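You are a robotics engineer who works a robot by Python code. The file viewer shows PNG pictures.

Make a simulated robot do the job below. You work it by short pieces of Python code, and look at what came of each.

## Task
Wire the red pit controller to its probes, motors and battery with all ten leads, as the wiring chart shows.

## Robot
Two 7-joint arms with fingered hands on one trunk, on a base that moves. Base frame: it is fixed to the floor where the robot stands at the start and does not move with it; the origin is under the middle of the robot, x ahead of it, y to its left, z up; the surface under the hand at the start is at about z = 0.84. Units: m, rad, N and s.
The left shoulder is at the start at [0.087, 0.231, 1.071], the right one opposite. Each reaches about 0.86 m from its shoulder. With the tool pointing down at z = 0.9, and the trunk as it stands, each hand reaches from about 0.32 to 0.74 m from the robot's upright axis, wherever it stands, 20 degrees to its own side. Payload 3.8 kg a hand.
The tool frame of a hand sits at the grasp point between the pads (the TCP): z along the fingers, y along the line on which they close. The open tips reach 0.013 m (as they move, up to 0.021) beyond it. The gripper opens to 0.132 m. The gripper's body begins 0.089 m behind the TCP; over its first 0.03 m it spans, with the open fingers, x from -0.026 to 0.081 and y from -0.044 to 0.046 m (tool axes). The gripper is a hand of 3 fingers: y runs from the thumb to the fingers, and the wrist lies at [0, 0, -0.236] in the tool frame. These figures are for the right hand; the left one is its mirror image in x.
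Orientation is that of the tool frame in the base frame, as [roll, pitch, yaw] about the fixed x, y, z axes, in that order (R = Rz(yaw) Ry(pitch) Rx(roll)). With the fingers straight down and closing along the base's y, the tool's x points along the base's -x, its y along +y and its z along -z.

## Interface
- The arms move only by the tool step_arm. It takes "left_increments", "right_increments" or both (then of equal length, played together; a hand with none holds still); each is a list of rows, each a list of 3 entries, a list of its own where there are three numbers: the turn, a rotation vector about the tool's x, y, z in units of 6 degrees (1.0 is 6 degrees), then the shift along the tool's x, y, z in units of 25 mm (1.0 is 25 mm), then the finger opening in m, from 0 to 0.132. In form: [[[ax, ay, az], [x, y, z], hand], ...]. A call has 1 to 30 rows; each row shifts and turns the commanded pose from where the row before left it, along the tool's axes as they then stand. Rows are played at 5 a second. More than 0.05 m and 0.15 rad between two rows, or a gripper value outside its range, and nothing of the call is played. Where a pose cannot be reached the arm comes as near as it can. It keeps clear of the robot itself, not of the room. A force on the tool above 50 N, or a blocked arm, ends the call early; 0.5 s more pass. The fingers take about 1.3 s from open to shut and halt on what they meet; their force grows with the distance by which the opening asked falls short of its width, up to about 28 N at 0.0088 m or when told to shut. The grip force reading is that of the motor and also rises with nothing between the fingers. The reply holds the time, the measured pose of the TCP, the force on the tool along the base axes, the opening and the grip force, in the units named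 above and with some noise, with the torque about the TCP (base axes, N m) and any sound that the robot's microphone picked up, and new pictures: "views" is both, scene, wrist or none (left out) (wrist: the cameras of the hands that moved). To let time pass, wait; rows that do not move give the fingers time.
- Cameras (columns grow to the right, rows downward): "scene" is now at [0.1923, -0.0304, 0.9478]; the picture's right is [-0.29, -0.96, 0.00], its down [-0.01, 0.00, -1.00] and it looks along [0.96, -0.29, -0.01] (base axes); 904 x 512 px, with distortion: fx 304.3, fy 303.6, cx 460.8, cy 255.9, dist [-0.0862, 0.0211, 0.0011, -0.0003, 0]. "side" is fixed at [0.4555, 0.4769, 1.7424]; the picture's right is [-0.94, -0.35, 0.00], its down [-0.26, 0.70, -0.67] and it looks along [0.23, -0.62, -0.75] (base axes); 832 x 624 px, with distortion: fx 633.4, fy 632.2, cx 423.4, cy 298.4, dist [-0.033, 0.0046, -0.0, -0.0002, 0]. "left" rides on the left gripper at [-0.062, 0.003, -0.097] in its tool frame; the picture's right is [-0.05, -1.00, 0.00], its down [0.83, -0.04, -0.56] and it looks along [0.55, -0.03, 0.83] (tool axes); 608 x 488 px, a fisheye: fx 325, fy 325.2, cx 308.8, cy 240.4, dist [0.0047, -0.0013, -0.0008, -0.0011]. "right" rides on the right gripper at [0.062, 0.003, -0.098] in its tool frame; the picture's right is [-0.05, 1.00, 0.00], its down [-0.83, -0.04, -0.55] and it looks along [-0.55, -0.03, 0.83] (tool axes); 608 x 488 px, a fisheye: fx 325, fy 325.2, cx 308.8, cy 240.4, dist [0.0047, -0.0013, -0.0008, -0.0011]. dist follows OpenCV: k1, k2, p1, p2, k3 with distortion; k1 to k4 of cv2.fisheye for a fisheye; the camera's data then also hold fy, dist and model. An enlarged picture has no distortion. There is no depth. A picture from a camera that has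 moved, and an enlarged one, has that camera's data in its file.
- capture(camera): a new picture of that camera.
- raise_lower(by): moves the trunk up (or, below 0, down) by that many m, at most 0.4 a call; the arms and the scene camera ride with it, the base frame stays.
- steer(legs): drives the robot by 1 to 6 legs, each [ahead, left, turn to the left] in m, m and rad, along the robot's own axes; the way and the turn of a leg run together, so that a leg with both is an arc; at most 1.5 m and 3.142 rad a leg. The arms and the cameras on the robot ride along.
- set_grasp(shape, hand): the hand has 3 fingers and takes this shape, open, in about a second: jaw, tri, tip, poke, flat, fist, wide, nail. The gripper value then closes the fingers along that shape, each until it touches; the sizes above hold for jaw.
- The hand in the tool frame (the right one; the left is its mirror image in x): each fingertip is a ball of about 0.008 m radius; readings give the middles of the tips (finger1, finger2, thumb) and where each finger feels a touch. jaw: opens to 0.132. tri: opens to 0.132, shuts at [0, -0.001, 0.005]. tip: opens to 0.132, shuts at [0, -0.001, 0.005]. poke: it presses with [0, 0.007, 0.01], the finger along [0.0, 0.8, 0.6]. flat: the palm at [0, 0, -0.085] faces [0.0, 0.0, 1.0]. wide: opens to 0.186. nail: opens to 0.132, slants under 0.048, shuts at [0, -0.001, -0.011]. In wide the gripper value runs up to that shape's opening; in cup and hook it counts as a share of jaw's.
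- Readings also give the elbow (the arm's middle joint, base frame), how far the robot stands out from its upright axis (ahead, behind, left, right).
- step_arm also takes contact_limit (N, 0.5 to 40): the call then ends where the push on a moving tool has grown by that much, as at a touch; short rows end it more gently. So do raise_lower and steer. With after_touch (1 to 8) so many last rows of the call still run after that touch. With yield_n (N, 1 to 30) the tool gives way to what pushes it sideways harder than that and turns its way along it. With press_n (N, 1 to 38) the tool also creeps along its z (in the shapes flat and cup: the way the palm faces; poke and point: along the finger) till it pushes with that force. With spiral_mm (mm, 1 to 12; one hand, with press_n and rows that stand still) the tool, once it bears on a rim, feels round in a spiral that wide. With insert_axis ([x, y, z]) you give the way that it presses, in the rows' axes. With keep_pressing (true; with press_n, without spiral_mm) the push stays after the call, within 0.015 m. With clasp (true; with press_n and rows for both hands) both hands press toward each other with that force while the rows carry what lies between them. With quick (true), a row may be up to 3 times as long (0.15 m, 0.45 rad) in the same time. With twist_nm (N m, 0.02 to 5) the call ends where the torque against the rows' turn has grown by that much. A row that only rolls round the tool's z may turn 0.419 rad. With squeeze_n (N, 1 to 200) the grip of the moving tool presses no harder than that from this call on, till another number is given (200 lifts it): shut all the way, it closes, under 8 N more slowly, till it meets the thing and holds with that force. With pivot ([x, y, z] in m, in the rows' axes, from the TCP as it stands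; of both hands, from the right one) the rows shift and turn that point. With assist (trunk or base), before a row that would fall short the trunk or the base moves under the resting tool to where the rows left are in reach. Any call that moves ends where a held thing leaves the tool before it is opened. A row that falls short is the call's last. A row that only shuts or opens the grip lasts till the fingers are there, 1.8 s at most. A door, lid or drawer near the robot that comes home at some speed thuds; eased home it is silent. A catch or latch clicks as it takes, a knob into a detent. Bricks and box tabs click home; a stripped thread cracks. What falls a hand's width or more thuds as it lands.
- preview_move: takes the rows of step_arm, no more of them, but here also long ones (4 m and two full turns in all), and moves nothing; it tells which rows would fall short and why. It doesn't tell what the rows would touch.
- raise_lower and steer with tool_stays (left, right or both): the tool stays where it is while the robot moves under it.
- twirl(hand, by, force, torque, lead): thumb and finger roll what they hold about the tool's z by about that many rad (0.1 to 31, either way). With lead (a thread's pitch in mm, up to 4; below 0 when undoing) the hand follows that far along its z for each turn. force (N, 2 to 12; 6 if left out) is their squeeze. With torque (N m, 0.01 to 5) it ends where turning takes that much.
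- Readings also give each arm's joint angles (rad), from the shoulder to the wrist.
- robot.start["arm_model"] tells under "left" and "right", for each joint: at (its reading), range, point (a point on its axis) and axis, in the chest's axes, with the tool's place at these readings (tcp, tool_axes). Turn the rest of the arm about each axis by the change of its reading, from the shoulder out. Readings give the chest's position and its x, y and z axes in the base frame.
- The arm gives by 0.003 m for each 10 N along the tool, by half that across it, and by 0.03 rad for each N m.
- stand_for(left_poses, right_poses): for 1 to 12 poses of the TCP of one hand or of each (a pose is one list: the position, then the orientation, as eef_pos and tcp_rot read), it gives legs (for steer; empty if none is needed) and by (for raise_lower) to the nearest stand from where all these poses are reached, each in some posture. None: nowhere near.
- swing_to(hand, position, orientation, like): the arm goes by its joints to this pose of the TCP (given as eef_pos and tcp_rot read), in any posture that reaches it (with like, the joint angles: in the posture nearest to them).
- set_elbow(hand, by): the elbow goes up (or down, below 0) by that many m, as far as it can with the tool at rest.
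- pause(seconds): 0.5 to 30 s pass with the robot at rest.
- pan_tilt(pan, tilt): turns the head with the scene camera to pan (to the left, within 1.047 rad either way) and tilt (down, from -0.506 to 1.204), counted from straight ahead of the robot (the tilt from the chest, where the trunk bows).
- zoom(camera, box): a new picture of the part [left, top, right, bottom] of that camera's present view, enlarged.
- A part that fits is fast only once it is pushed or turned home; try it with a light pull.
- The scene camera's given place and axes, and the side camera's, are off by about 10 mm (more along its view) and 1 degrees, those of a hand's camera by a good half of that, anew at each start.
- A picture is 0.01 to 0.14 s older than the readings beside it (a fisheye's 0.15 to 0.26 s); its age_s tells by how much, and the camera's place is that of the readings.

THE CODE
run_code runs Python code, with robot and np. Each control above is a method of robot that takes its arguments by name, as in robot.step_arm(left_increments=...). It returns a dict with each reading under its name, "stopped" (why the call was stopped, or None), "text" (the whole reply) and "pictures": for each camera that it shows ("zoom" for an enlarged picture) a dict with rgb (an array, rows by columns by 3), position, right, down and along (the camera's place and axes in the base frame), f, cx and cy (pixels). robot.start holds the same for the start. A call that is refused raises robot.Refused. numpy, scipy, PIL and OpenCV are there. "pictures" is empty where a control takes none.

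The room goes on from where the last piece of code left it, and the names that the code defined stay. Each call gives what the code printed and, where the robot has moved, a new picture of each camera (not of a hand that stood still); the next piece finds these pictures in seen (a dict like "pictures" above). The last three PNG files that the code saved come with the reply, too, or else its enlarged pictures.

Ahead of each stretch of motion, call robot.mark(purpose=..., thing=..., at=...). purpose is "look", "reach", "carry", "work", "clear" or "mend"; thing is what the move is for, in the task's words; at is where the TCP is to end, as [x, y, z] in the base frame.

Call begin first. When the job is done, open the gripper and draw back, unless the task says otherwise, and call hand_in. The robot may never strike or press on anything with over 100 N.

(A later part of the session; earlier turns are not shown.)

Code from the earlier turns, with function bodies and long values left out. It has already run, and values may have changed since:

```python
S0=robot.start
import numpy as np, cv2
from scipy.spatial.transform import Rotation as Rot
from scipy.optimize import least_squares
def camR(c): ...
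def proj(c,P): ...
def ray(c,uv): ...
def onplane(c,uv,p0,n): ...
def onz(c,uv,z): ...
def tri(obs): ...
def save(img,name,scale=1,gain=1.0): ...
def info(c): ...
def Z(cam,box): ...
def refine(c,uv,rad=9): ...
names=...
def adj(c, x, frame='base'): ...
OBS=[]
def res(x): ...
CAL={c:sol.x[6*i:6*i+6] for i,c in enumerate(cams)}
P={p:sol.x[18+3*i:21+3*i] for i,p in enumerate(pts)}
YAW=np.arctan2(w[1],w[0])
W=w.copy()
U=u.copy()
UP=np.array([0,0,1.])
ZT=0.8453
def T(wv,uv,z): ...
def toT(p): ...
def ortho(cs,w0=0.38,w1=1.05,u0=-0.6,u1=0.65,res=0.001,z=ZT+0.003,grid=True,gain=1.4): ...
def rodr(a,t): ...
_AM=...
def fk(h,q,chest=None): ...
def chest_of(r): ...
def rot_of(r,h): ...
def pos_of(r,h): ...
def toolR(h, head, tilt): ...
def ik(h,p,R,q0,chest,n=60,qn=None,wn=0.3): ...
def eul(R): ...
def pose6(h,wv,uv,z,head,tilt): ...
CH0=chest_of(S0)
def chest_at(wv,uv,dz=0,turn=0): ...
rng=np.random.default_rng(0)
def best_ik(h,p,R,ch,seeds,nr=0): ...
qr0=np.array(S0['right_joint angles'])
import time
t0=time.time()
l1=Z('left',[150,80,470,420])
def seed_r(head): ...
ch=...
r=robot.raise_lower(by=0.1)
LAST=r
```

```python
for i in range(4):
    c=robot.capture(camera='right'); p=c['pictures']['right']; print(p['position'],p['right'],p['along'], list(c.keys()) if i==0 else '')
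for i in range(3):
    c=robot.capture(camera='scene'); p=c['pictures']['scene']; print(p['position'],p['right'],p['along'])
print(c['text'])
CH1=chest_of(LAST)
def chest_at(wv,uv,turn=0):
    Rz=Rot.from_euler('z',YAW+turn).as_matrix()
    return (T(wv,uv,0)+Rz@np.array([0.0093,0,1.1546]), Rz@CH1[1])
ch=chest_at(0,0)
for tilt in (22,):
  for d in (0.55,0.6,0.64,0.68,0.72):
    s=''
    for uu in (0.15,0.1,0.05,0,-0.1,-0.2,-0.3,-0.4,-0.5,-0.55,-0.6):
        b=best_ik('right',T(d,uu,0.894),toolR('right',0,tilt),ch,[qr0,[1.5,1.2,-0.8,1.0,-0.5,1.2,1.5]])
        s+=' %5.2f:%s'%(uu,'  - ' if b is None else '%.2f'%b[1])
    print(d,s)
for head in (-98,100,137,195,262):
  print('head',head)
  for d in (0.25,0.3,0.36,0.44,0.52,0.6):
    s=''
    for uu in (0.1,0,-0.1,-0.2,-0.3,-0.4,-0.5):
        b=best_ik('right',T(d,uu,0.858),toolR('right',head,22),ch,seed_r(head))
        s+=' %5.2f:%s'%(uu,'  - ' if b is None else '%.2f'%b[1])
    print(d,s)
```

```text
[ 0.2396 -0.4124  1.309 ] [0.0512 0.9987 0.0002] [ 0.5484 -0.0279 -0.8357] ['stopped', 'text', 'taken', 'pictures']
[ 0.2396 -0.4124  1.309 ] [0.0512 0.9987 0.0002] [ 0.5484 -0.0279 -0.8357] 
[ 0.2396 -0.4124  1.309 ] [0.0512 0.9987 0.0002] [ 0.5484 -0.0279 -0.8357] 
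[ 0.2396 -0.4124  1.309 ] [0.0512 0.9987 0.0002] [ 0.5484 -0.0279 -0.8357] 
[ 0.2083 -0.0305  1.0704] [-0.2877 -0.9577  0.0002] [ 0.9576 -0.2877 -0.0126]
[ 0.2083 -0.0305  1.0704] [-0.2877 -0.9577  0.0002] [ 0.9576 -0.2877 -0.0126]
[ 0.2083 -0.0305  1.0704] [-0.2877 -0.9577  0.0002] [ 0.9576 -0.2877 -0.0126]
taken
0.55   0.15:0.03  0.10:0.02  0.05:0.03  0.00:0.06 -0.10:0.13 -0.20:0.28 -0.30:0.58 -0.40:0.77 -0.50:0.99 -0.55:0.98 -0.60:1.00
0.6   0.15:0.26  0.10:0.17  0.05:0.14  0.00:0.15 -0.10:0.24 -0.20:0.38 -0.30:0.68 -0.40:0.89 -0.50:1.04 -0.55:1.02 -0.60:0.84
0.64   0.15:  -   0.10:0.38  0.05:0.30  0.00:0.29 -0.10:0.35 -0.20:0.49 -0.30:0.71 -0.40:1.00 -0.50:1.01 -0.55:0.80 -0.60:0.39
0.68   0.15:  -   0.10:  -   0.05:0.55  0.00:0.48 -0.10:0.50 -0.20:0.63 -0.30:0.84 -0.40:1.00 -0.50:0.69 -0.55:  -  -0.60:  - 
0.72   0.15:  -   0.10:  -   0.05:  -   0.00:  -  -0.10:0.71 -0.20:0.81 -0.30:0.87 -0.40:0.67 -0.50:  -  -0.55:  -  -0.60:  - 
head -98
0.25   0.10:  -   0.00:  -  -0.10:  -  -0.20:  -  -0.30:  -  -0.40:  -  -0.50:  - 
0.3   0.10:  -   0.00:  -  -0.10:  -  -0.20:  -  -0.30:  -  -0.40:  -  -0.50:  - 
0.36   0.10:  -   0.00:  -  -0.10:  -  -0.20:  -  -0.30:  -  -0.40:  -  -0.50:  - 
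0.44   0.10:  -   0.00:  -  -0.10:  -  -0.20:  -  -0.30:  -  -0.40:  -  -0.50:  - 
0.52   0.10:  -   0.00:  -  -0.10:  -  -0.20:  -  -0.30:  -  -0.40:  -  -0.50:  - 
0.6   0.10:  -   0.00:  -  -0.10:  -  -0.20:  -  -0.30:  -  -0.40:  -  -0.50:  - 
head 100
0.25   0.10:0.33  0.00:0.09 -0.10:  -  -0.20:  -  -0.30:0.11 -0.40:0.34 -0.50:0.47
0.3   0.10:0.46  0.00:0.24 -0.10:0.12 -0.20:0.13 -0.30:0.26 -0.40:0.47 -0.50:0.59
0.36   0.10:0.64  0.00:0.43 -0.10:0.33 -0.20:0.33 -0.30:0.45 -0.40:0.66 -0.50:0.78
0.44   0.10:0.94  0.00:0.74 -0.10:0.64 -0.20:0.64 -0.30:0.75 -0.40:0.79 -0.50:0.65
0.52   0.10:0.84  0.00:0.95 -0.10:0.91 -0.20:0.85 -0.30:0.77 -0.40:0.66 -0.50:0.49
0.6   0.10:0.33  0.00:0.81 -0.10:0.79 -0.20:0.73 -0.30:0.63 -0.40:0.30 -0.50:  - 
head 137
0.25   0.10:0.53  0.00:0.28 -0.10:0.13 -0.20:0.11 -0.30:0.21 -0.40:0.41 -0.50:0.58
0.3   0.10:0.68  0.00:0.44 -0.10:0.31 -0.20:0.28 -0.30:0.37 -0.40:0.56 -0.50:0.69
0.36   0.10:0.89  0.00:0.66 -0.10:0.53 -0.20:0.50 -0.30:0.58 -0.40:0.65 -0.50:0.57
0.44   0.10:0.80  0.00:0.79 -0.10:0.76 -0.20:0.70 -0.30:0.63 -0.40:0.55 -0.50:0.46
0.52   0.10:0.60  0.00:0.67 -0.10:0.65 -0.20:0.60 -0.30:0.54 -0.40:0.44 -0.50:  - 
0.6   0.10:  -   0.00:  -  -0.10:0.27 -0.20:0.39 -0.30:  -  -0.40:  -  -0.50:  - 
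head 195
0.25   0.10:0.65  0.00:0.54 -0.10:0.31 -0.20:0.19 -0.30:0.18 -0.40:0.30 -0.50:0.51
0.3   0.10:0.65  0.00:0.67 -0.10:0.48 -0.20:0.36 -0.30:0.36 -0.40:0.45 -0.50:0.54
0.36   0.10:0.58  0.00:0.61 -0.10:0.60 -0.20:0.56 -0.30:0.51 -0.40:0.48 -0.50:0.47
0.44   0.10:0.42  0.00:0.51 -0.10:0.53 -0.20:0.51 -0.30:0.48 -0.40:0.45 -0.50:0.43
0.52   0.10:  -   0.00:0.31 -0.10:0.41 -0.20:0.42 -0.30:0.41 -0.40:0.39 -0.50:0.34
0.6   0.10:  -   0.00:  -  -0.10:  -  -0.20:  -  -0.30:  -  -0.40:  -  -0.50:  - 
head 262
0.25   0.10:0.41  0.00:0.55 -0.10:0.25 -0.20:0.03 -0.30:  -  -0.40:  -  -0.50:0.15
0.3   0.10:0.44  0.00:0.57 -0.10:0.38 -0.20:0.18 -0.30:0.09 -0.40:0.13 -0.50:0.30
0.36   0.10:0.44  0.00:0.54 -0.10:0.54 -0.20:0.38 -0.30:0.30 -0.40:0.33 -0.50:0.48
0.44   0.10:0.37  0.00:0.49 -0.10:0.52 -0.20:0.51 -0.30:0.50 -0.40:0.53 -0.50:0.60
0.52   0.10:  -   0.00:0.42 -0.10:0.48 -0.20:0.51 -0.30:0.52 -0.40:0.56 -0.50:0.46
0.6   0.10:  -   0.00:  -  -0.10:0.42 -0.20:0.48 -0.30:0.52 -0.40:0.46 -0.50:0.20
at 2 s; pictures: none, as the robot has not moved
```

```python
lib2=r'''
SOCK={n:P[n].copy() for n in names}
BIG=set(['A','B','C','DCIN','FAN','VENT','AUGER','DCOUT'])
def cap(cam): return robot.capture(camera=cam)['pictures'][cam]
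def cal(cam,c): return adj(c,CAL.get(cam,np.zeros(6)))
def zoom_pts(cam,Ps,base=None,minbox=None,margin=12):
    base=base or cap(cam); uv=proj(cal(cam,base),Ps); h,wd=base['rgb'].shape[:2]
    lo,hi=uv.min(0)-margin,uv.max(0)+margin; cc=(lo+hi)/2
    mb=minbox or wd/6; asp=1.0 if cam in('left','right') else h/wd
    sx=max(hi[0]-lo[0],(hi[1]-lo[1])/asp,mb)/2; sy=sx*asp
    cc=np.clip(cc,[sx,sy],[wd-sx,h-sy])
    return Z(cam,[max(0,cc[0]-sx),max(0,cc[1]-sy),min(wd,cc[0]+sx),min(h,cc[1]+sy)])
def rect(c,p0,a1,a2,half,res):
    n=int(round(half/res)); g=np.arange(-n,n+1)*res; A,B=np.meshgrid(g,g)
    Pw=p0+A.reshape(-1,1)*a1+B.reshape(-1,1)*a2; uv=proj(c,Pw).reshape(A.shape+(2,)).astype(np.float32)
    return cv2.remap(np.ascontiguousarray(c['rgb']),uv[...,0],uv[...,1],cv2.INTER_LINEAR,borderMode=cv2.BORDER_CONSTANT),n
def sock_templ(n,res,blur):
    ri=0.0031 if n in BIG else 0.0022; ro=ri+0.0006; m=int(round((ro+0.0022)/res)); g=np.arange(-m,m+1)*res; r=np.hypot(*np.meshgrid(g,g))
    v=(0.7,2.4,1.0) if n=='DCOUT' else (0.18,0.9,1.0)
    t=np.where(r<ri,v[0],np.where(r<ro,v[1],v[2])).astype(np.float32)
    return cv2.GaussianBlur(t,(0,0),max(blur/res,0.8)),m
def find_sock(cam,c,n,search=0.012,res=0.00015):
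    cc=cal(cam,c); uv=proj(cc,SOCK[n])[0]; h,wd=c['rgb'].shape[:2]
    if not(15<uv[0]<wd-15 and 15<uv[1]<h-15) or (SOCK[n]-cc['position'])@cc['along']<=0: return None
    pix=np.linalg.norm(SOCK[n]-cc['position'])/c['f']
    t,m=sock_templ(n,res,pix*1.0)
    im,k=rect(cc,SOCK[n],-U,-UP,search+m*res,res); g=im.astype(np.float32).max(2)
    s=cv2.matchTemplate(g,t,cv2.TM_CCOEFF_NORMED); _,mx,_,(x,y)=cv2.minMaxLoc(s)
    if not(0<x<s.shape[1]-1 and 0<y<s.shape[0]-1): return None
    dx=0.5*(s[y,x-1]-s[y,x+1])/(s[y,x-1]-2*s[y,x]+s[y,x+1]); dy=0.5*(s[y-1,x]-s[y+1,x])/(s[y-1,x]-2*s[y,x]+s[y+1,x])
    a,b=(x+dx+m-k)*res,(y+dy+m-k)*res; p=SOCK[n]-U*a-UP*b
    return dict(uv=proj(cc,p)[0],score=mx,off=np.array([-a,-b]),p=p)
def lite(c): return {k:v for k,v in c.items() if k!='rgb'}
VIEW=[0]
SOBS=[]  # cam, view id, camera, socket, uv
def log_socks(cam,ns=None,thr=0.85,search=0.012,verbose=True,per=3):
    base=cap(cam); cb=cal(cam,base); h,wd=base['rgb'].shape[:2]; VIEW[0]+=1; out=[]
    vis=[]
    for n in (ns or names):
        uv=proj(cb,SOCK[n])[0]; d=SOCK[n]-cb['position']; d/=np.linalg.norm(d)
        if 10<uv[0]<wd-10 and 10<uv[1]<h-10 and d@cb['along']>0.5 and d@W>0.3: vis.append((n,uv))
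    i=0
    while i<len(vis):
        j=i+1
        while j<len(vis) and np.abs(vis[j][1]-vis[i][1]).max()<wd/6*0.75: j+=1
        z=zoom_pts(cam,[SOCK[n] for n,_ in vis[i:j]],base)
        for n,_ in vis[i:j]:
            f=find_sock(cam,z,n,search)
            if f and f['score']>(thr if n!='DCOUT' else 0.6): SOBS.append((cam,VIEW[0],lite(z),n,f['uv'])); out.append((n,f))
        i=j
    if verbose: print(cam,' '.join('%s(%.1f,%.1f|%.2f)'%(n,f['off'][0]*1e3,f['off'][1]*1e3,f['score']) for n,f in out))
    return out
'''
open('lib2.py','w').write(lib2); exec(lib2)
for cam in ('scene','side','right'): log_socks(cam)
lz=Z('left',[420,0,608,130]); save(lz['rgb'],'a.png'); print(info(lz))
print(proj(lz,[P[k] for k in ['O1','Y1','P1','P2','R1','R2']]))
```

```text
scene PIT(-0.2,0.8|0.99) RIBS(-0.2,0.8|0.99) PORK(-0.1,0.8|0.99) BEEF(-0.2,0.8|0.99) WINGS(-0.1,0.8|0.99) WATER(-0.1,0.8|0.99) 1(-0.0,0.8|0.97) 2(-0.1,0.8|0.97) 3(-0.1,0.8|0.97) 4(-0.1,0.8|0.97) 5(-0.1,0.8|0.97) 6(-0.0,0.7|0.97) A(0.0,0.8|0.98) B(0.1,0.8|0.98) C(-0.1,0.8|0.98) DCIN(-0.1,0.8|0.98) FAN(0.0,0.8|0.99) VENT(0.0,0.8|0.99) AUGER(0.1,0.8|0.99) DCOUT(0.2,0.8|0.89)
side PIT(-0.0,0.1|0.99) RIBS(0.0,0.1|0.99) PORK(0.0,0.1|0.99) BEEF(0.0,0.1|0.99) WINGS(0.1,0.1|0.99) WATER(0.1,0.1|0.99) 1(-0.0,-0.3|0.97) 2(0.1,-0.1|0.97) 3(0.0,-0.1|0.97) 4(0.0,-0.1|0.97) 5(-0.0,-0.2|0.97) 6(0.0,-0.1|0.97) A(0.0,-0.2|0.98) B(0.1,-0.1|0.98) C(-0.1,0.0|0.99) DCIN(-0.1,-0.1|0.99) FAN(-0.1,-0.2|0.99) VENT(-0.2,-0.2|0.99) AUGER(-0.2,-0.3|0.99) DCOUT(-0.1,-0.0|0.90)
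right WATER(-0.8,-1.4|0.92) 1(-0.6,-1.1|0.98) 2(-0.9,-1.1|0.99) 3(-0.9,-0.9|0.98) 4(-1.0,-0.8|0.98) 5(-1.0,-0.7|0.99) 6(-1.0,-0.6|0.99) A(-0.9,-0.5|0.99) B(-1.0,-0.2|1.00) C(-1.0,-0.1|1.00) DCIN(-1.0,0.0|0.99) FAN(-0.8,0.2|0.99) VENT(-0.5,0.4|0.99) AUGER(-0.4,0.6|0.99) DCOUT(-0.1,1.1|0.94)
{'position': array([0.3709, 0.0081, 1.429 ]), 'right': array([ 0.0517, -0.9986, -0.0024]), 'down': array([-0.8278, -0.0442,  0.5594]), 'along': array([-0.5588, -0.0269, -0.8289]), 'f': 342.3, 'cx': -126.2, 'cy': 733.8, 'age_s': 0.162, 'rgb': (608, 608, 3)}
[[ 71.3235 440.7837]
 [137.6767 417.4095]
 [216.5291 462.0044]
 [176.9417 460.1991]
 [260.4336 537.9197]
 [225.8661 531.4132]]
at 2 s; pictures: a.png
```

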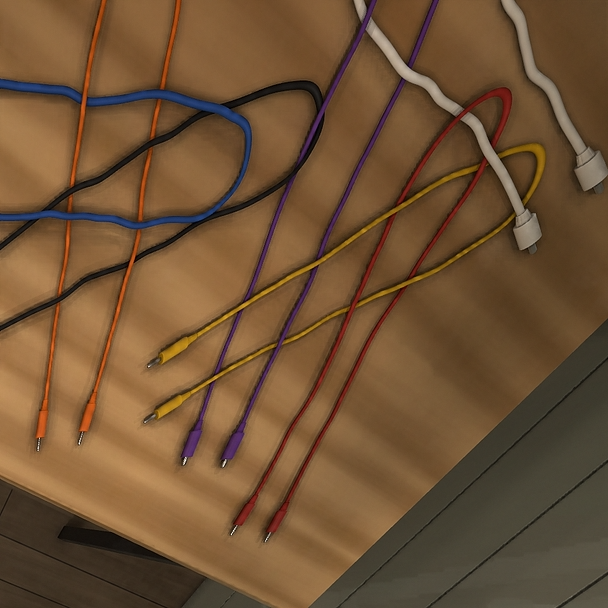

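```python
VIEW[0]+=1
POBS=[('left',VIEW[0],lite(lz),n,np.array(uv,float)) for n,uv in [('O1',(81,442)),('Y1',(146,421)),('P1',(224,465)),('P2',(184,463)),('R1',(267,540)),('R2',(233,533)),('Y2',(149,366))]]
def leg_to(wv,uv,turn=0.0):
    x,y,th=LAST['robot x, y, heading']; tgt=T(wv,uv,0)[:2]; dth=YAW+turn-th
    d=np.array([[np.cos(th),np.sin(th)],[-np.sin(th),np.cos(th)]])@(tgt-[x,y])
    if abs(dth)>1e-4:
        V=np.array([[np.sin(dth),-(1-np.cos(dth))],[1-np.cos(dth),np.sin(dth)]])/dth; d=np.linalg.solve(V,d)
    return [float(d[0]),float(d[1]),float(dth)]
def baseT():
    x,y,th=LAST['robot x, y, heading']; p=toT(np.array([x,y,0.])); return np.array([p[0],p[1],np.degrees(th-YAW)])
lg=leg_to(0.22,-0.04); print(lg)
robot.mark(purpose='reach',thing='green lead',at=[float(x) for x in T(0.80,0.2,0.93)])
LAST=robot.steer(legs=[lg]); print(LAST['text']); print(baseT())
robot.mark(purpose='look',thing='leads and sockets',at=[float(x) for x in LAST['left_eef_pos']])
LAST=robot.pan_tilt(pan=0.0,tilt=0.45); print(LAST['head pan, tilt'],info(LAST['pictures']['scene']))
```

```text
[0.21144459958478565, -0.06908384896858606, -0.27755757215362603]
time_s: 4.1
left_eef_pos: [0.4929, -0.1746, 1.3336]
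left_tcp_rot: [3.141, 0.001, 2.866]
left_wrist_force: [-0.2, 0.4, -0.1]
left_torque: [0.0, 0.03, 0.05]
left_width: 0.1323
left_gripper_force: 0.1
left_shape: jaw
left_fingertips: [[-0.0123, 0.0741, 0.005], [0.0124, 0.074, 0.0055], [-0.0001, -0.0749, 0.0045]]
left_joint angles: [2.615, 0.745, -1.182, 1.37, -0.766, 2.012, -0.089]
left_elbow: [0.5214, 0.0817, 1.4236]
right_eef_pos: [0.3724, -0.5765, 1.2115]
right_tcp_rot: [-3.14, -0.001, 2.864]
right_wrist_force: [0.0, -0.6, 1.1]
right_torque: [0.0, 0.0, -0.01]
right_width: 0.1319
right_gripper_force: 0.1
right_shape: jaw
right_fingertips: [[0.0119, 0.0733, 0.0048], [-0.0124, 0.0737, 0.0054], [-0.0001, -0.0746, 0.0045]]
right_joint angles: [0.696, 2.534, -0.243, 1.808, -0.635, 1.642, 1.716]
right_elbow: [0.0849, -0.5196, 1.4007]
trunk travel left (down, up): [-0.45, 0.032]
robot x, y, heading: [0.1966, -0.0952, -0.272]
stands out: [0.391, 0.28, 0.332, 0.509]
chest position: [0.2066, -0.0985, 1.1541]
chest axes: [[0.9288, -0.2628, -0.2615], [0.2722, 0.9622, -0.0002], [0.2516, -0.071, 0.9652]]
head pan, tilt: [-0.291, 0.012]
[ 0.2153 -0.0368  0.5476]
[0.0, 0.45] {'position': array([ 0.4022, -0.1547,  1.0236]), 'right': array([-0.273, -0.962,  0.   ]), 'down': array([-0.4195,  0.119 , -0.8999]), 'along': array([ 0.8658, -0.2456, -0.436 ]), 'f': 304.3, 'cx': 460.8, 'cy': 255.9, 'fy': 303.6, 'dist': array([-0.0862,  0.0211,  0.0011, -0.0003,  0.    ]), 'model': 'radial', 'age_s': 0.041, 'rgb': (512, 904, 3)}
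at 5 s; pictures: scene, right, left, side
```

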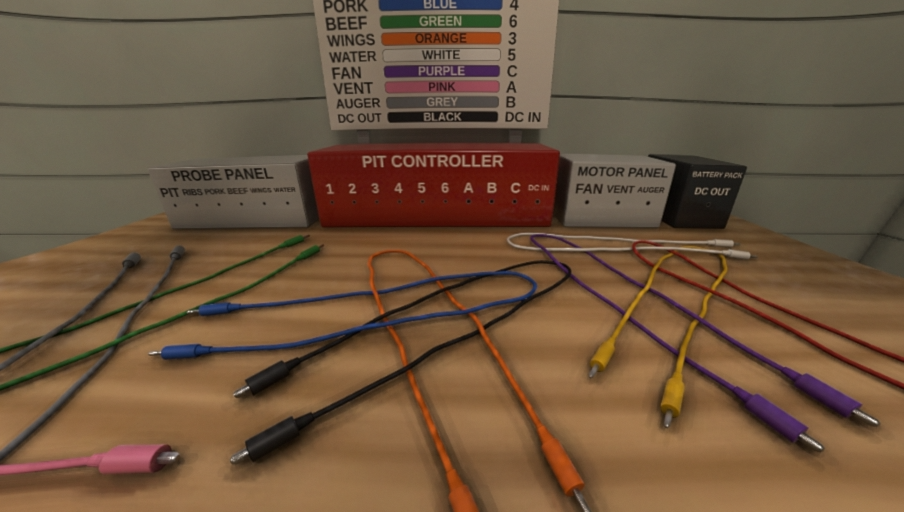

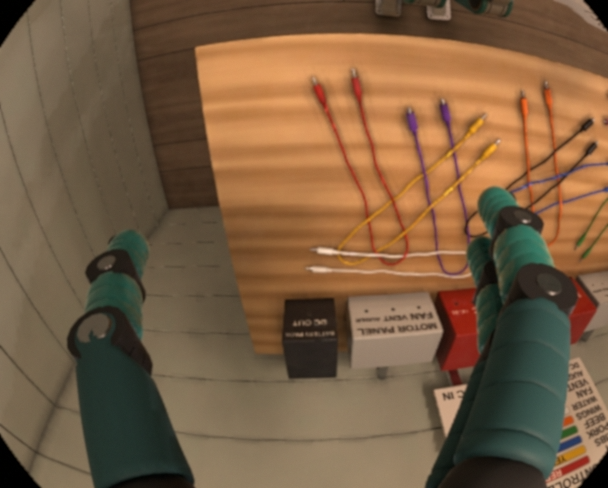

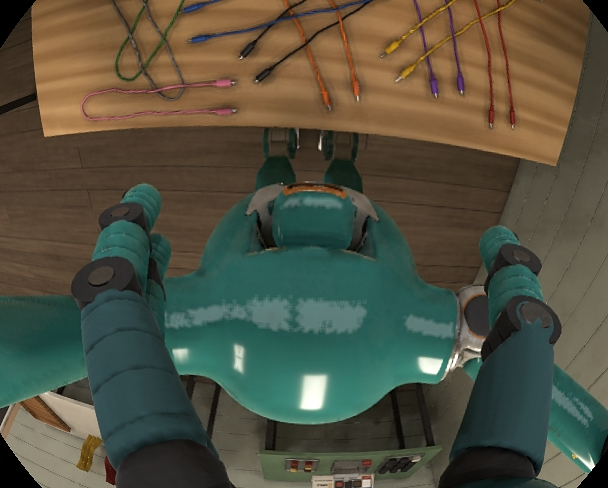

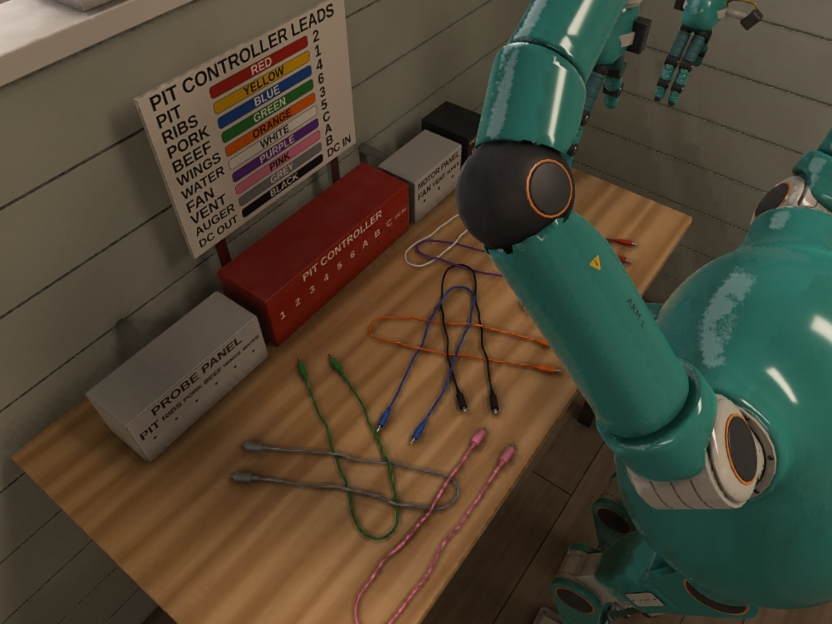

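```python
lib3=r'''
from scipy.ndimage import map_coordinates, gaussian_filter
DIM={'s':dict(rb=0.00625,Lb=0.028,rp=0.00175,Lp=0.014),'b':dict(rb=0.0075,Lb=0.028,rp=0.00275,Lp=0.010)}
KIND=dict(red='s',yellow='s',blue='s',green='s',orange='s',white='s',purple='b',pink='b',grey='b',black='b')
def unit(v): v=np.array(v,float); return v/np.linalg.norm(v)
def axis_of(head,pitch=0.0):
    a,p=np.radians(head),np.radians(pitch); return np.cos(p)*(np.cos(a)*W+np.sin(a)*U)+np.sin(p)*UP
def head_of(a): return np.degrees(np.arctan2(a@U,a@W)),np.degrees(np.arcsin(np.clip(a[2],-1,1)))
def contour(o,f,a,d,pin=True):
    # points of the outline seen from o, with a nearby inner point for each; f: middle of the front face, a: axis
    v=o-f; al=v@a; e1=v-al*a; D=np.linalg.norm(e1); e1=e1/D; e2=np.cross(a,e1); rb,Lb,rp,Lp=d['rb'],d['Lb'],d['rp'],d['Lp']
    Pp=[];Tn=[];In=[];kind=[]
    ph=np.arccos(min(rb/D,0.999))
    for sg in (1,-1):
        n=np.cos(ph)*e1+sg*np.sin(ph)*e2
        for s in np.linspace(-Lb+0.0015,-0.0015,18): Pp.append(f+a*s+rb*n); Tn.append(a); In.append(f+a*s); kind.append(0)
    for s0,vis,kd in ((0,al>0,1),(-Lb,al<-Lb,2)):
        for t in np.linspace(0.12,0.88,14):
            an=(ph+t*(2*np.pi-2*ph)) if vis else (-ph+t*2*ph)
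            n=np.cos(an)*e1+np.sin(an)*e2; Pp.append(f+a*s0+rb*n); Tn.append(np.cross(a,n)); In.append(f-a*Lb/2); kind.append(kd)
    if pin:
        for sg in (1,-1):
            for s in np.linspace(0.002,Lp-rp,6): Pp.append(f+a*s+rp*sg*e2); Tn.append(a); In.append(f+a*s); kind.append(3)
        c0=f+a*(Lp-rp); vv=unit(o-c0); g=unit(a-(a@vv)*vv); g2=np.cross(vv,g)
        for an in np.linspace(-1.1,1.1,5):
            n=np.cos(an)*g+np.sin(an)*g2; Pp.append(c0+rp*n); Tn.append(np.cross(vv,n)); In.append(c0); kind.append(4)
    return np.array(Pp),np.array(Tn),np.array(In),np.array(kind)
def hull(c,f,a,s0,s1,r0,r1):
    e1=unit(np.cross(a,[0.3,0.2,1.0])); e2=np.cross(a,e1); an=np.linspace(0,2*np.pi,32,endpoint=False); ring=np.outer(np.cos(an),e1)+np.outer(np.sin(an),e2)
    return cv2.convexHull(proj(c,np.vstack([f+a*s0+r0*ring,f+a*s1+r1*ring])).astype(np.float32))
def chroma(x):
    x=np.log(np.asarray(x,float)+12); m=x.mean(-1,keepdims=True); return np.concatenate([x-m,0.3*m],-1)
def edges(c,f,a,d,rng_m,pin=True,skip=None):
    Pp,Tn,In,kind=contour(c['position'],f,a,d,pin); uv=proj(c,Pp); tn=proj(c,Pp+Tn*1e-4)-uv; tn/=np.linalg.norm(tn,axis=1,keepdims=True)+1e-12
    nr=np.stack([tn[:,1],-tn[:,0]],1); nr*=np.sign(((uv-proj(c,In))*nr).sum(1))[:,None]
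    sc=np.linalg.norm(proj(c,f+1e-3*camR(c)[0])[0]-proj(c,f)[0])*1e3; R=max(rng_m*sc,2.0)
    if '_sm' not in c: c['_sm']=gaussian_filter(c['rgb'].astype(np.float32),(1.0,1.0,0))
    im=c['_sm']; h,wd=im.shape[:2]
    samp=lambda p: np.stack([map_coordinates(im[...,k],[p[...,1],p[...,0]],order=1,mode='nearest') for k in range(3)],-1)
    ins=proj(c,[f-a*s for s in np.linspace(0.25,0.75,9)*d['Lb']]); col=np.median(chroma(samp(ins)),0)
    hb=hull(c,f,a,-d['Lb'],0,d['rb'],d['rb']); hr=hull(c,f,a,-d['Lb']-0.011,-d['Lb'],0.0034,0.0046); hp=hull(c,f,a,0,d['Lp'],d['rp']+0.0007,d['rp']+0.0007)
    ts=np.arange(-R,R+0.01,0.5); dl=max(1.5,0.00025*sc); pts=uv[:,None]+nr[:,None]*ts[None,:,None]
    A=samp(pts-nr[:,None]*dl); B=samp(pts+nr[:,None]*dl); A2=samp(pts-nr[:,None]*dl*2.5); B2=samp(pts+nr[:,None]*dl*2.5)
    g=np.linalg.norm(np.sqrt(A+4)-np.sqrt(B+4),axis=-1); di=np.linalg.norm(chroma(A2)-col,axis=-1); do=np.linalg.norm(chroma(B2)-col,axis=-1)
    sb=g*np.exp(-(di/0.45)**2)*np.clip((do-di)/0.08+0.3,0.02,1)
    out=[]
    for i in range(len(uv)):
        p=(float(uv[i,0]),float(uv[i,1]))
        if not(3<p[0]<wd-4 and 3<p[1]<h-4): continue
        if skip is not None and skip(Pp[i],kind[i]): continue
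        if kind[i]<3 and (cv2.pointPolygonTest(hr,p,False)>0 or cv2.pointPolygonTest(hp,p,False)>0): continue
        if kind[i]>=3 and cv2.pointPolygonTest(hb,p,True)>-0.0006*sc: continue
        s=(sb[i] if kind[i]<3 else g[i])*np.exp(-0.5*(ts/R)**2); j=int(np.argmax(s))
        if s[j]<0.25 or j in(0,len(ts)-1): continue
        t=ts[j]+0.25*(s[j-1]-s[j+1])/(s[j-1]-2*s[j]+s[j+1]-1e-9)
        out.append((i,uv[i]+nr[i]*t,nr[i],min(1,s[j]/1.2)*(1 if kind[i]<3 else 0.5),sc))
    return out
def fit_plug(cs,f,a,kind,flat=False,ranges=(0.004,0.003,0.002,0.001,0.0006,0.0005),free=False,pin=True,prior=None,skip=None):
    d=dict(DIM[kind]); f=np.array(f,float); a=unit(a); keys=['rb','Lb','rp','Lp']
    for rg in ranges:
        usepin=pin and rg<=0.001
        E=[edges(c,f,a,d,rg,usepin,skip) for c in cs]; e1=unit(np.cross(UP,a)); e2=np.cross(a,e1)
        def un(x):
            dd=dict(d)
            if free:
                for k,v in zip(keys,x[5:]): dd[k]=d[k]+v*1e-3
            return f+x[:3]*1e-3,unit(a+x[3]*0.02*e1+x[4]*0.02*e2),dd
        def rs(x):
            ff,aa,dd=un(x); r=[]
            for c,e in zip(cs,E):
                if not e: continue
                uv=proj(c,contour(c['position'],ff,aa,dd,usepin)[0])
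                r+=[((uv[i]-p)@n)/sc/0.00015*wt for i,p,n,wt,sc in e]
            if flat: r+=[(ff[2]-ZT-dd['rb'])/flat*10,aa[2]/0.003]
            if prior is not None: r+=list(prior(ff,aa))
            return np.array(r+list(x*0.02))
        s=least_squares(rs,np.zeros(9 if free else 5),loss='soft_l1' if rg>0.0015 else 'cauchy',f_scale=max(1,rg/0.001)); f,a,d=un(s.x)
    n=sum(len(e) for e in E)
    return dict(f=f,a=a,d=d,n=n,rms=float(np.median(np.abs(s.fun[:max(n,1)]))*0.15),E=E)
def draw(c,fit,gain=1.3,pts=None,E=None):
    im=np.clip(c['rgb']*gain,0,255).astype(np.uint8).copy()
    if fit is not None:
        for p in proj(c,contour(c['position'],fit['f'],fit['a'],fit['d'])[0]): cv2.circle(im,(int(p[0]*16),int(p[1]*16)),20,(0,255,255),-1,cv2.LINE_AA,4)
    if pts is not None:
        for p in proj(c,pts): cv2.drawMarker(im,(int(round(p[0])),int(round(p[1]))),(255,0,255),cv2.MARKER_CROSS,9)
    return im
def crop_at(im,uv,half,size=400):
    M=np.array([[size/(2*half),0,-(uv[0]-half)*size/(2*half)],[0,size/(2*half),-(uv[1]-half)*size/(2*half)]]); return cv2.warpAffine(im,M,(size,size),flags=cv2.INTER_LINEAR)
def tile(c,fit,size=400,gain=1.3,half_m=0.032):
    m=fit['f']-fit['a']*0.01; sc=np.linalg.norm(proj(c,m+1e-3*camR(c)[0])[0]-proj(c,m)[0])*1e3
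    return crop_at(draw(c,fit,gain),proj(c,m)[0],half_m*sc,size)
def sheet(ims,name,cols=3):
    h=max(i.shape[0] for i in ims); wd=max(i.shape[1] for i in ims); rows=(len(ims)+cols-1)//cols; out=np.zeros((rows*h,min(cols,len(ims))*wd,3),np.uint8)
    for k,i in enumerate(ims): out[(k//cols)*h:(k//cols)*h+i.shape[0],(k%cols)*wd:(k%cols)*wd+i.shape[1]]=i
    save(out,name)
def plug_view(cam,f,a,extra=()):
    return cal(cam,zoom_pts(cam,[f+a*0.022,f-a*0.042,f+UP*0.012,f-UP*0.012]+list(extra),margin=8))
def show(ft):
    h,p=head_of(ft['a']); return 'f(T)=%s head %.1f pitch %.1f n=%d rms=%.2f'%(toT(ft['f']),h,p,ft['n'],ft['rms'])
'''
open('lib3.py','w').write(lib3); exec(lib3)
for cam in ('scene','side','right'): log_socks(cam)
ims=[]
for nm,kd,hd in [('K1','b',132),('K2','b',138),('N2','b',-90),('B1','s',98),('O1','s',-165),('Y2','s',138)]:
    a=axis_of(hd); f=P[nm]-a*(DIM[kd]['Lp']-DIM[kd]['rp'])
    cs=[plug_view('scene',f,a),plug_view('left',f,a)]
    ft=fit_plug(cs[:1],f,a,kd,flat=0.001); ft=fit_plug(cs[:1],ft['f'],ft['a'],kd,flat=0.001,free=True,ranges=(0.001,0.0006,0.0005,0.0004))
    print(nm,show(ft),{k:round(v*1e3,2) for k,v in ft['d'].items()}, toT(ft['f']+ft['a']*(ft['d']['Lp']-ft['d']['rp'])-P[nm])); ims.append(tile(cs[0],ft))
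sheet(ims,'a.png')
```

```text
scene PIT(-5.1,1.1|0.99) RIBS(-4.7,1.0|0.99) PORK(-4.5,0.8|0.99) BEEF(-4.2,0.7|0.99) WINGS(-3.9,0.6|0.99) WATER(-3.7,0.5|0.99) 1(-3.0,0.2|0.97) 2(-2.9,0.1|0.98) 3(-2.7,0.0|0.98) 4(-2.5,-0.1|0.98) 5(-2.3,-0.2|0.98) 6(-2.0,-0.3|0.97) A(-1.7,-0.4|0.99) B(-1.6,-0.5|0.99) C(-1.4,-0.7|0.99) DCIN(-1.2,-0.8|0.99) FAN(-0.6,-1.0|0.99) VENT(-0.3,-1.2|0.99) AUGER(-0.1,-1.4|0.99) DCOUT(0.5,-1.6|0.89)
side PIT(-0.0,0.1|0.99) RIBS(0.0,0.1|0.99) PORK(0.0,0.1|0.99) BEEF(0.0,0.1|0.99) WINGS(0.1,0.1|0.99) WATER(0.1,0.1|0.99) 1(-0.0,-0.3|0.97) 2(0.0,-0.1|0.97) 3(0.0,-0.1|0.97) 4(0.0,-0.1|0.97) 5(-0.0,-0.2|0.97) 6(0.0,-0.1|0.97) A(0.0,-0.2|0.98) B(0.1,-0.1|0.98) C(-0.1,0.0|0.99) DCIN(-0.1,-0.1|0.99) FAN(-0.1,-0.2|0.99) VENT(-0.2,-0.2|0.99) AUGER(-0.2,-0.3|0.99)
right WATER(-1.2,0.1|0.99) DCIN(-2.6,1.1|0.99) FAN(-2.6,1.2|0.99) VENT(-2.7,1.3|0.99) AUGER(-2.8,1.4|0.99) DCOUT(-2.9,1.7|0.91)
K1 f(T)=[0.5206 0.0816 0.8517] head 132.1 pitch 0.0 n=31 rms=0.02 {'rb': np.float64(6.36), 'Lb': np.float64(40.32), 'rp': np.float64(2.69), 'Lp': np.float64(14.85)} [-0.0108  0.0126 -0.0007]
K2 f(T)=[0.5731 0.0971 0.8522] head 140.3 pitch -0.0 n=66 rms=0.03 {'rb': np.float64(6.85), 'Lb': np.float64(25.94), 'rp': np.float64(1.84), 'Lp': np.float64(9.54)} [ 0.0009 -0.0031 -0.0002]
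N2 f(T)=[0.5251 0.1191 0.8517] head -88.3 pitch 0.0 n=56 rms=0.02 {'rb': np.float64(6.44), 'Lb': np.float64(25.12), 'rp': np.float64(2.71), 'Lp': np.float64(8.14)} [ 0.0023  0.0009 -0.0006]
B1 f(T)=[0.6063 0.1909 0.8507] head 97.2 pitch -0.0 n=56 rms=0.02 {'rb': np.float64(5.35), 'Lb': np.float64(25.02), 'rp': np.float64(0.77), 'Lp': np.float64(12.99)} [ 0.0034 -0.0013 -0.0007]
O1 f(T)=[ 0.5139 -0.1042  0.8508] head -163.8 pitch 0.0 n=61 rms=0.02 {'rb': np.float64(5.49), 'Lb': np.float64(24.63), 'rp': np.float64(1.78), 'Lp': np.float64(12.1)} [ 0.0045 -0.0003 -0.0006]
Y2 f(T)=[ 0.5969 -0.1474  0.8507] head 139.4 pitch 0.0 n=61 rms=0.02 {'rb': np.float64(5.37), 'Lb': np.float64(25.13), 'rp': np.float64(1.15), 'Lp': np.float64(12.88)} [ 0.0024 -0.0013 -0.0006]
at 5 s; pictures: a.png
```

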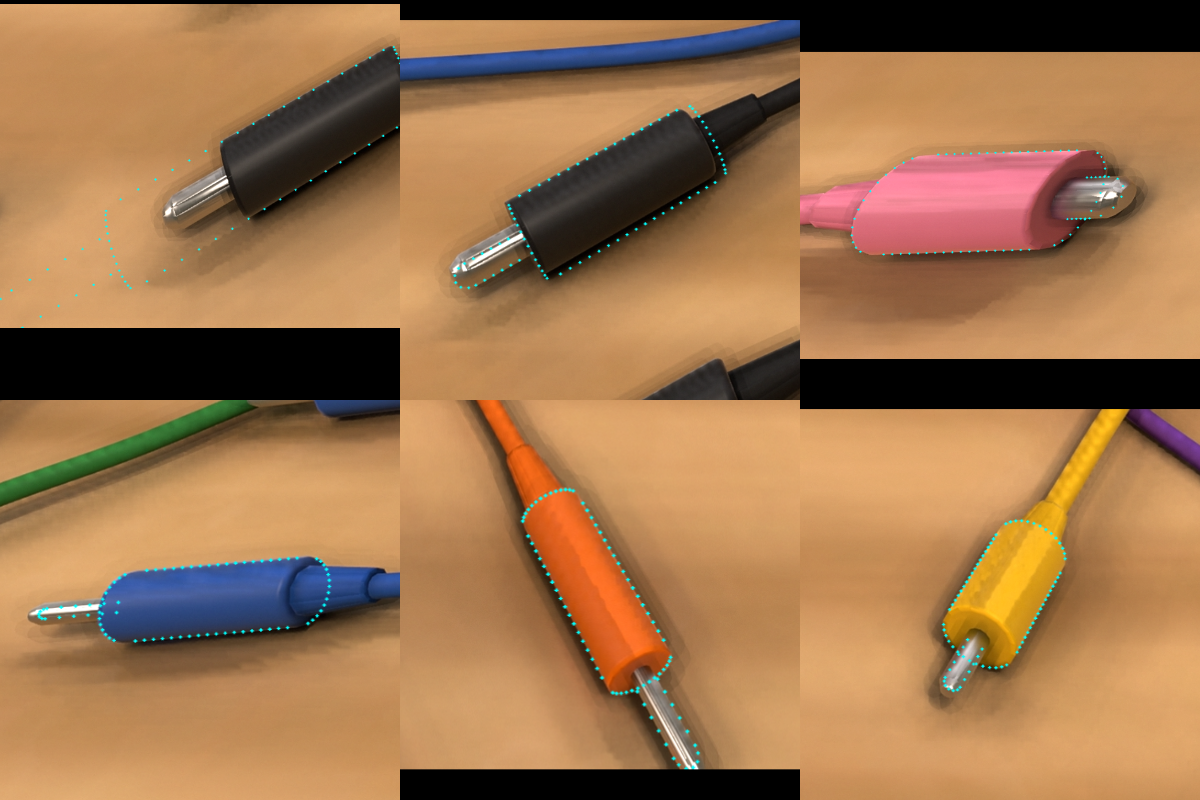

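```python
lib4=r'''
SIG={'scene':[.007,.007,.012,.012,.012,.012],'side':[.007,.007,.012,.012,.012,.012],'right':[.004,.004,.006,.007,.007,.007],'left':[.004,.004,.006,.007,.007,.007]}
KOBS=[]   # cam, view, camera, known point (base frame), uv, sigma px
def bundle(verbose=True,maxviews=70):
    global CAL,SOCK,W,U,YAW,WP,ZS,VOFF
    from scipy.sparse import lil_matrix
    cams=['scene','side','right','left']; allo=SOBS+POBS
    views=sorted({(o[0],o[1]) for o in allo}); keep=views if len(views)<=maxviews else sorted(views,key=lambda v:v[1])[:15]+sorted(views,key=lambda v:v[1])[-(maxviews-15):]
    allo=[o for o in allo if (o[0],o[1]) in keep]; views=[v for v in keep if v[0]!='side']
    tips=sorted({o[3] for o in allo if o[3] not in names}); vi={v:i for i,v in enumerate(views)}
    n0=24; n1=n0+3+len(names); n2=n1+3*len(tips)
    groups={}
    for o in allo: groups.setdefault((o[0],o[1],id(o[2]) if False else (o[2]['f'],o[2]['cx'],o[2]['cy'])),[]).append(o)
    def un(x):
        yw,wp,zs=x[n0:n0+3]; w=np.array([np.cos(yw),np.sin(yw),0]); u=np.array([-w[1],w[0],0])
        Q={n:w*wp+u*x[n0+3+i]+UP*zs for i,n in enumerate(names)}; Q.update({t:x[n1+3*i:n1+3*i+3] for i,t in enumerate(tips)}); return Q,w,u
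    rows=[]
    def rs(x,rec=False):
        Q,_,_=un(x); r=[]
        for (cn,v,_),os_ in groups.items():
            k=cams.index(cn); d=x[6*k:6*k+6].copy(); dep=list(range(6*k,6*k+6))+list(range(n0,n2))
            if (cn,v) in vi: j=n2+6*vi[(cn,v)]; d=d+x[j:j+6]; dep+=list(range(j,j+6))
            c=adj(os_[0][2],d); uv=proj(c,[Q[o[3]] for o in os_])
            for o,p in zip(os_,uv):
                dist=np.linalg.norm(Q[o[3]]-c['position']); s=max(0.4,0.00012*c['f']/dist) if o[3] in names else max(1.5,0.0006*c['f']/dist)
                r+=list((p-o[4])/s)
                if rec: rows.extend([dep,dep])
        for cn,v,c,Pk,uv,s in KOBS:
            k=cams.index(cn); r+=list((proj(adj(c,x[6*k:6*k+6]),Pk)[0]-uv)/s)
            if rec: rows.extend([list(range(6*k,6*k+6))]*2)
        for k,cn in enumerate(cams):
            r+=list(x[6*k:6*k+6]/SIG[cn])
            if rec: rows.extend([[6*k+i] for i in range(6)])
        for v,i in vi.items():
            r+=list(x[n2+6*i:n2+6*i+6]/np.array([.0004]*3+[.001]*3))
            if rec: rows.extend([[n2+6*i+k] for k in range(6)])
        for val,idx,s in TOUCH:
            r.append((x[n0+idx]-val)/s)
            if rec: rows.append([n0+idx])
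        return np.array(r)
    x0=np.concatenate([CAL.get(c,np.zeros(6)) for c in cams]+[[YAW,SOCK['1']@W,SOCK['1'][2]],[SOCK[n]@U for n in names]]+[P[t] for t in tips]+[np.zeros(6*len(views))])
    r0=rs(x0,True); sp=lil_matrix((len(r0),len(x0)),dtype=int)
    for i,dp in enumerate(rows): sp[i,dp]=1
    from scipy.optimize._numdiff import approx_derivative, group_columns
    sp=sp.tocsc(); gr=group_columns(sp); x=x0.copy()
    for it in range(8):
        r=rs(x); J=approx_derivative(rs,x,method='2-point',abs_step=1e-7,sparsity=(sp,gr)).toarray(); wt=1/np.sqrt(np.sqrt(1+(r/2)**2))
        H=(J*wt[:,None]).T@(J*wt[:,None]); dx=-np.linalg.solve(H,(J*wt[:,None]).T@(r*wt)); x+=dx
        if np.abs(dx).max()<2e-6: break
    r=rs(x); sd=np.sqrt(np.diag(np.linalg.inv(H))); Q,W,U=un(x); YAW=x[n0]; WP=x[n0+1]; ZS=x[n0+2]
    CAL={c:x[6*k:6*k+6].copy() for k,c in enumerate(cams)}; SOCK={n:Q[n] for n in names}; P.update(Q); VOFF={v:x[n2+6*i:n2+6*i+6] for v,i in vi.items()}
    if verbose:
        print('rms %.2f max %.1f  yaw %.3f WP %.4f(%.1f) ZS %.4f(%.1f)'%(np.sqrt(np.mean(r**2)),np.abs(r).max(),np.degrees(YAW),WP,sd[n0+1]*1e3,ZS,sd[n0+2]*1e3))
        for k,c in enumerate(cams): print(c,np.round(CAL[c]*1e3,1),'+-',np.round(sd[6*k:6*k+6]*1e3,1))
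'''
open('lib4.py','w').write(lib4); exec(lib4)
TOUCH=[]
# first views
vid={'scene':1001,'side':2,'right':1003}
for cn,c,p,uv,s in OBS:
    (SOBS if p in names else POBS).append((cn,vid[cn]-2000 if cn!='side' else 2,lite(c),p,np.array(uv,float)))
t0=time.time(); bundle(); print(time.time()-t0)
for v in VOFF: print(v,np.round(VOFF[v]*1e3,2))
for p in P: print(p,toT(P[p]))
```

```text
rms 0.50 max 3.5  yaw -16.510 WP 0.9063(2.3) ZS 0.8836(2.0)
scene [11.8  8.2  5.8  4.9  7.   4.9] +- [2.5 1.8 1.6 2.7 1.6 0.7]
side [-5.5  1.5 -1.7 -5.9 14.2  2. ] +- [3.4 2.8 4.8 2.  2.  1.8]
right [ 2.3 -6.   0.9 -5.9 -2.4  6.2] +- [2.1 2.2 2.3 2.5 1.1 1.6]
left [-6.2  0.2 -0.6  0.6 -8.5 -2.7] +- [3.4 3.3 4.2 5.2 4.4 4.7]
3.5821402072906494
('left', 4) [-0.05  0.   -0.    0.01 -0.15 -0.05]
('right', -997) [-0.11  0.26  0.33 -0.34 -0.79 -0.63]
('right', 3) [ 0.08 -0.23 -1.4  -0.41  0.86  0.97]
('right', 7) [ 0.05 -0.08  0.46  0.65 -0.11 -0.15]
('scene', -999) [ 0.05 -0.04 -0.03  0.1   0.01  0.01]
('scene', 1) [ 0.13  0.09  0.16 -0.22 -0.03  0.05]
('scene', 5) [-0.15 -0.03 -0.12  0.15  0.06 -0.03]
1 [0.9063 0.1652 0.8836]
2 [0.9063 0.1283 0.8836]
3 [0.9063 0.0914 0.8836]
4 [0.9063 0.0544 0.8836]
5 [0.9063 0.0175 0.8836]
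6 [ 0.9063 -0.0194  0.8836]
A [ 0.9063 -0.0563  0.8836]
AUGER [ 0.9063 -0.3522  0.8836]
B [ 0.9063 -0.0932  0.8836]
B1 [0.6012 0.2055 0.8452]
B2 [0.6578 0.2202 0.8447]
BEEF [0.9063 0.3228 0.8836]
C [ 0.9063 -0.1302  0.8836]
DCIN [ 0.9063 -0.1671  0.8836]
DCOUT [ 0.9063 -0.4601  0.8836]
FAN [ 0.9063 -0.2485  0.8836]
K1 [0.5229 0.0789 0.8462]
K2 [0.5661 0.106  0.8462]
N1 [0.469  0.1129 0.8462]
N2 [0.5225 0.1139 0.8461]
O1 [ 0.4993 -0.1065  0.8452]
P1 [ 0.5437 -0.3012  0.8459]
P2 [ 0.5279 -0.25    0.8463]
PIT [0.9063 0.4455 0.8836]
PORK [0.9063 0.3637 0.8836]
R1 [ 0.498  -0.4372  0.8454]
R2 [ 0.4878 -0.3824  0.8453]
RIBS [0.9063 0.4046 0.8836]
VENT [ 0.9063 -0.3003  0.8836]
WATER [0.9063 0.241  0.8836]
WINGS [0.9063 0.2819 0.8836]
Y1 [ 0.5454 -0.171   0.8446]
Y2 [ 0.5855 -0.1382  0.8448]
at 5 s; pictures: none, as the robot has not moved
```

```python
ZT=0.8397
DIM={'s':dict(rb=0.0055,Lb=0.0255,rp=0.00175,Lp=0.014),'b':dict(rb=0.0065,Lb=0.0255,rp=0.00275,Lp=0.0105)}
ims=[]
for nm,kd,hd in [('K1','b',132),('N2','b',-90),('B1','s',98),('B2','s',103),('O1','s',-165)]:
    a=axis_of(hd); f=P[nm]-a*(DIM[kd]['Lp']-DIM[kd]['rp'])
    cs=[plug_view('scene',f,a),plug_view('side',f,a)]
    ft=fit_plug(cs,f,a,kd,ranges=(0.002,0.0015,0.001)); ft=fit_plug(cs,ft['f'],ft['a'],kd,free=True,ranges=(0.001,0.0006,0.0005,0.0004))
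    print(nm,show(ft),{k:round(float(v)*1e3,2) for k,v in ft['d'].items()}, toT(ft['f']+ft['a']*(ft['d']['Lp']-ft['d']['rp'])-P[nm])); ims+=[tile(c,ft,300) for c in cs]
sheet(ims,'a.png',4)
ims=[]; PL={}
for nm,wv,uv,hd in [('G1',0.851,0.194,-24),('G2',0.815,0.153,-18)]:
    a=axis_of(hd); f=T(wv,uv,ZT+0.0055); cs=[plug_view('scene',f,a),plug_view('side',f,a)]
    ft=fit_plug(cs,f,a,'s',flat=0.002,ranges=(0.007,0.005,0.003,0.002,0.001,0.0006,0.0005)); PL[nm]=ft; print(nm,show(ft)); ims+=[tile(c,ft) for c in cs]
sheet(ims,'b.png',2)
```

```text
K1 f(T)=[0.5277 0.0733 0.8459] head 131.3 pitch -0.3 n=126 rms=0.08 {'rb': 6.26, 'Lb': 25.68, 'rp': 2.67, 'Lp': 10.4} [-0.0003  0.0001 -0.0003]
N2 f(T)=[0.522  0.1211 0.8462] head -87.7 pitch -0.8 n=121 rms=0.03 {'rb': 6.42, 'Lb': 25.14, 'rp': 2.66, 'Lp': 9.66} [-0.0002  0.0002 -0.    ]
B1 f(T)=[0.6033 0.1933 0.8448] head 97.7 pitch 0.1 n=121 rms=0.02 {'rb': 5.35, 'Lb': 25.01, 'rp': 0.83, 'Lp': 13.49} [ 0.0004  0.0003 -0.0004]
B2 f(T)=[0.6607 0.2083 0.845 ] head 102.9 pitch -1.0 n=116 rms=0.04 {'rb': 5.23, 'Lb': 25.09, 'rp': 1.74, 'Lp': 13.15} [ 0.0003 -0.0008  0.0001]
O1 f(T)=[ 0.5116 -0.1028  0.8449] head -164.8 pitch 2.2 n=69 rms=0.02 {'rb': 5.55, 'Lb': 25.07, 'rp': 1.76, 'Lp': 12.43} [0.002  0.0009 0.0001]
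G1 f(T)=[0.848  0.1965 0.8439] head -29.5 pitch 0.1 n=124 rms=0.07
G2 f(T)=[0.8095 0.1559 0.8441] head -19.7 pitch -0.0 n=120 rms=0.05
at 5 s; pictures: a.png, b.png
```

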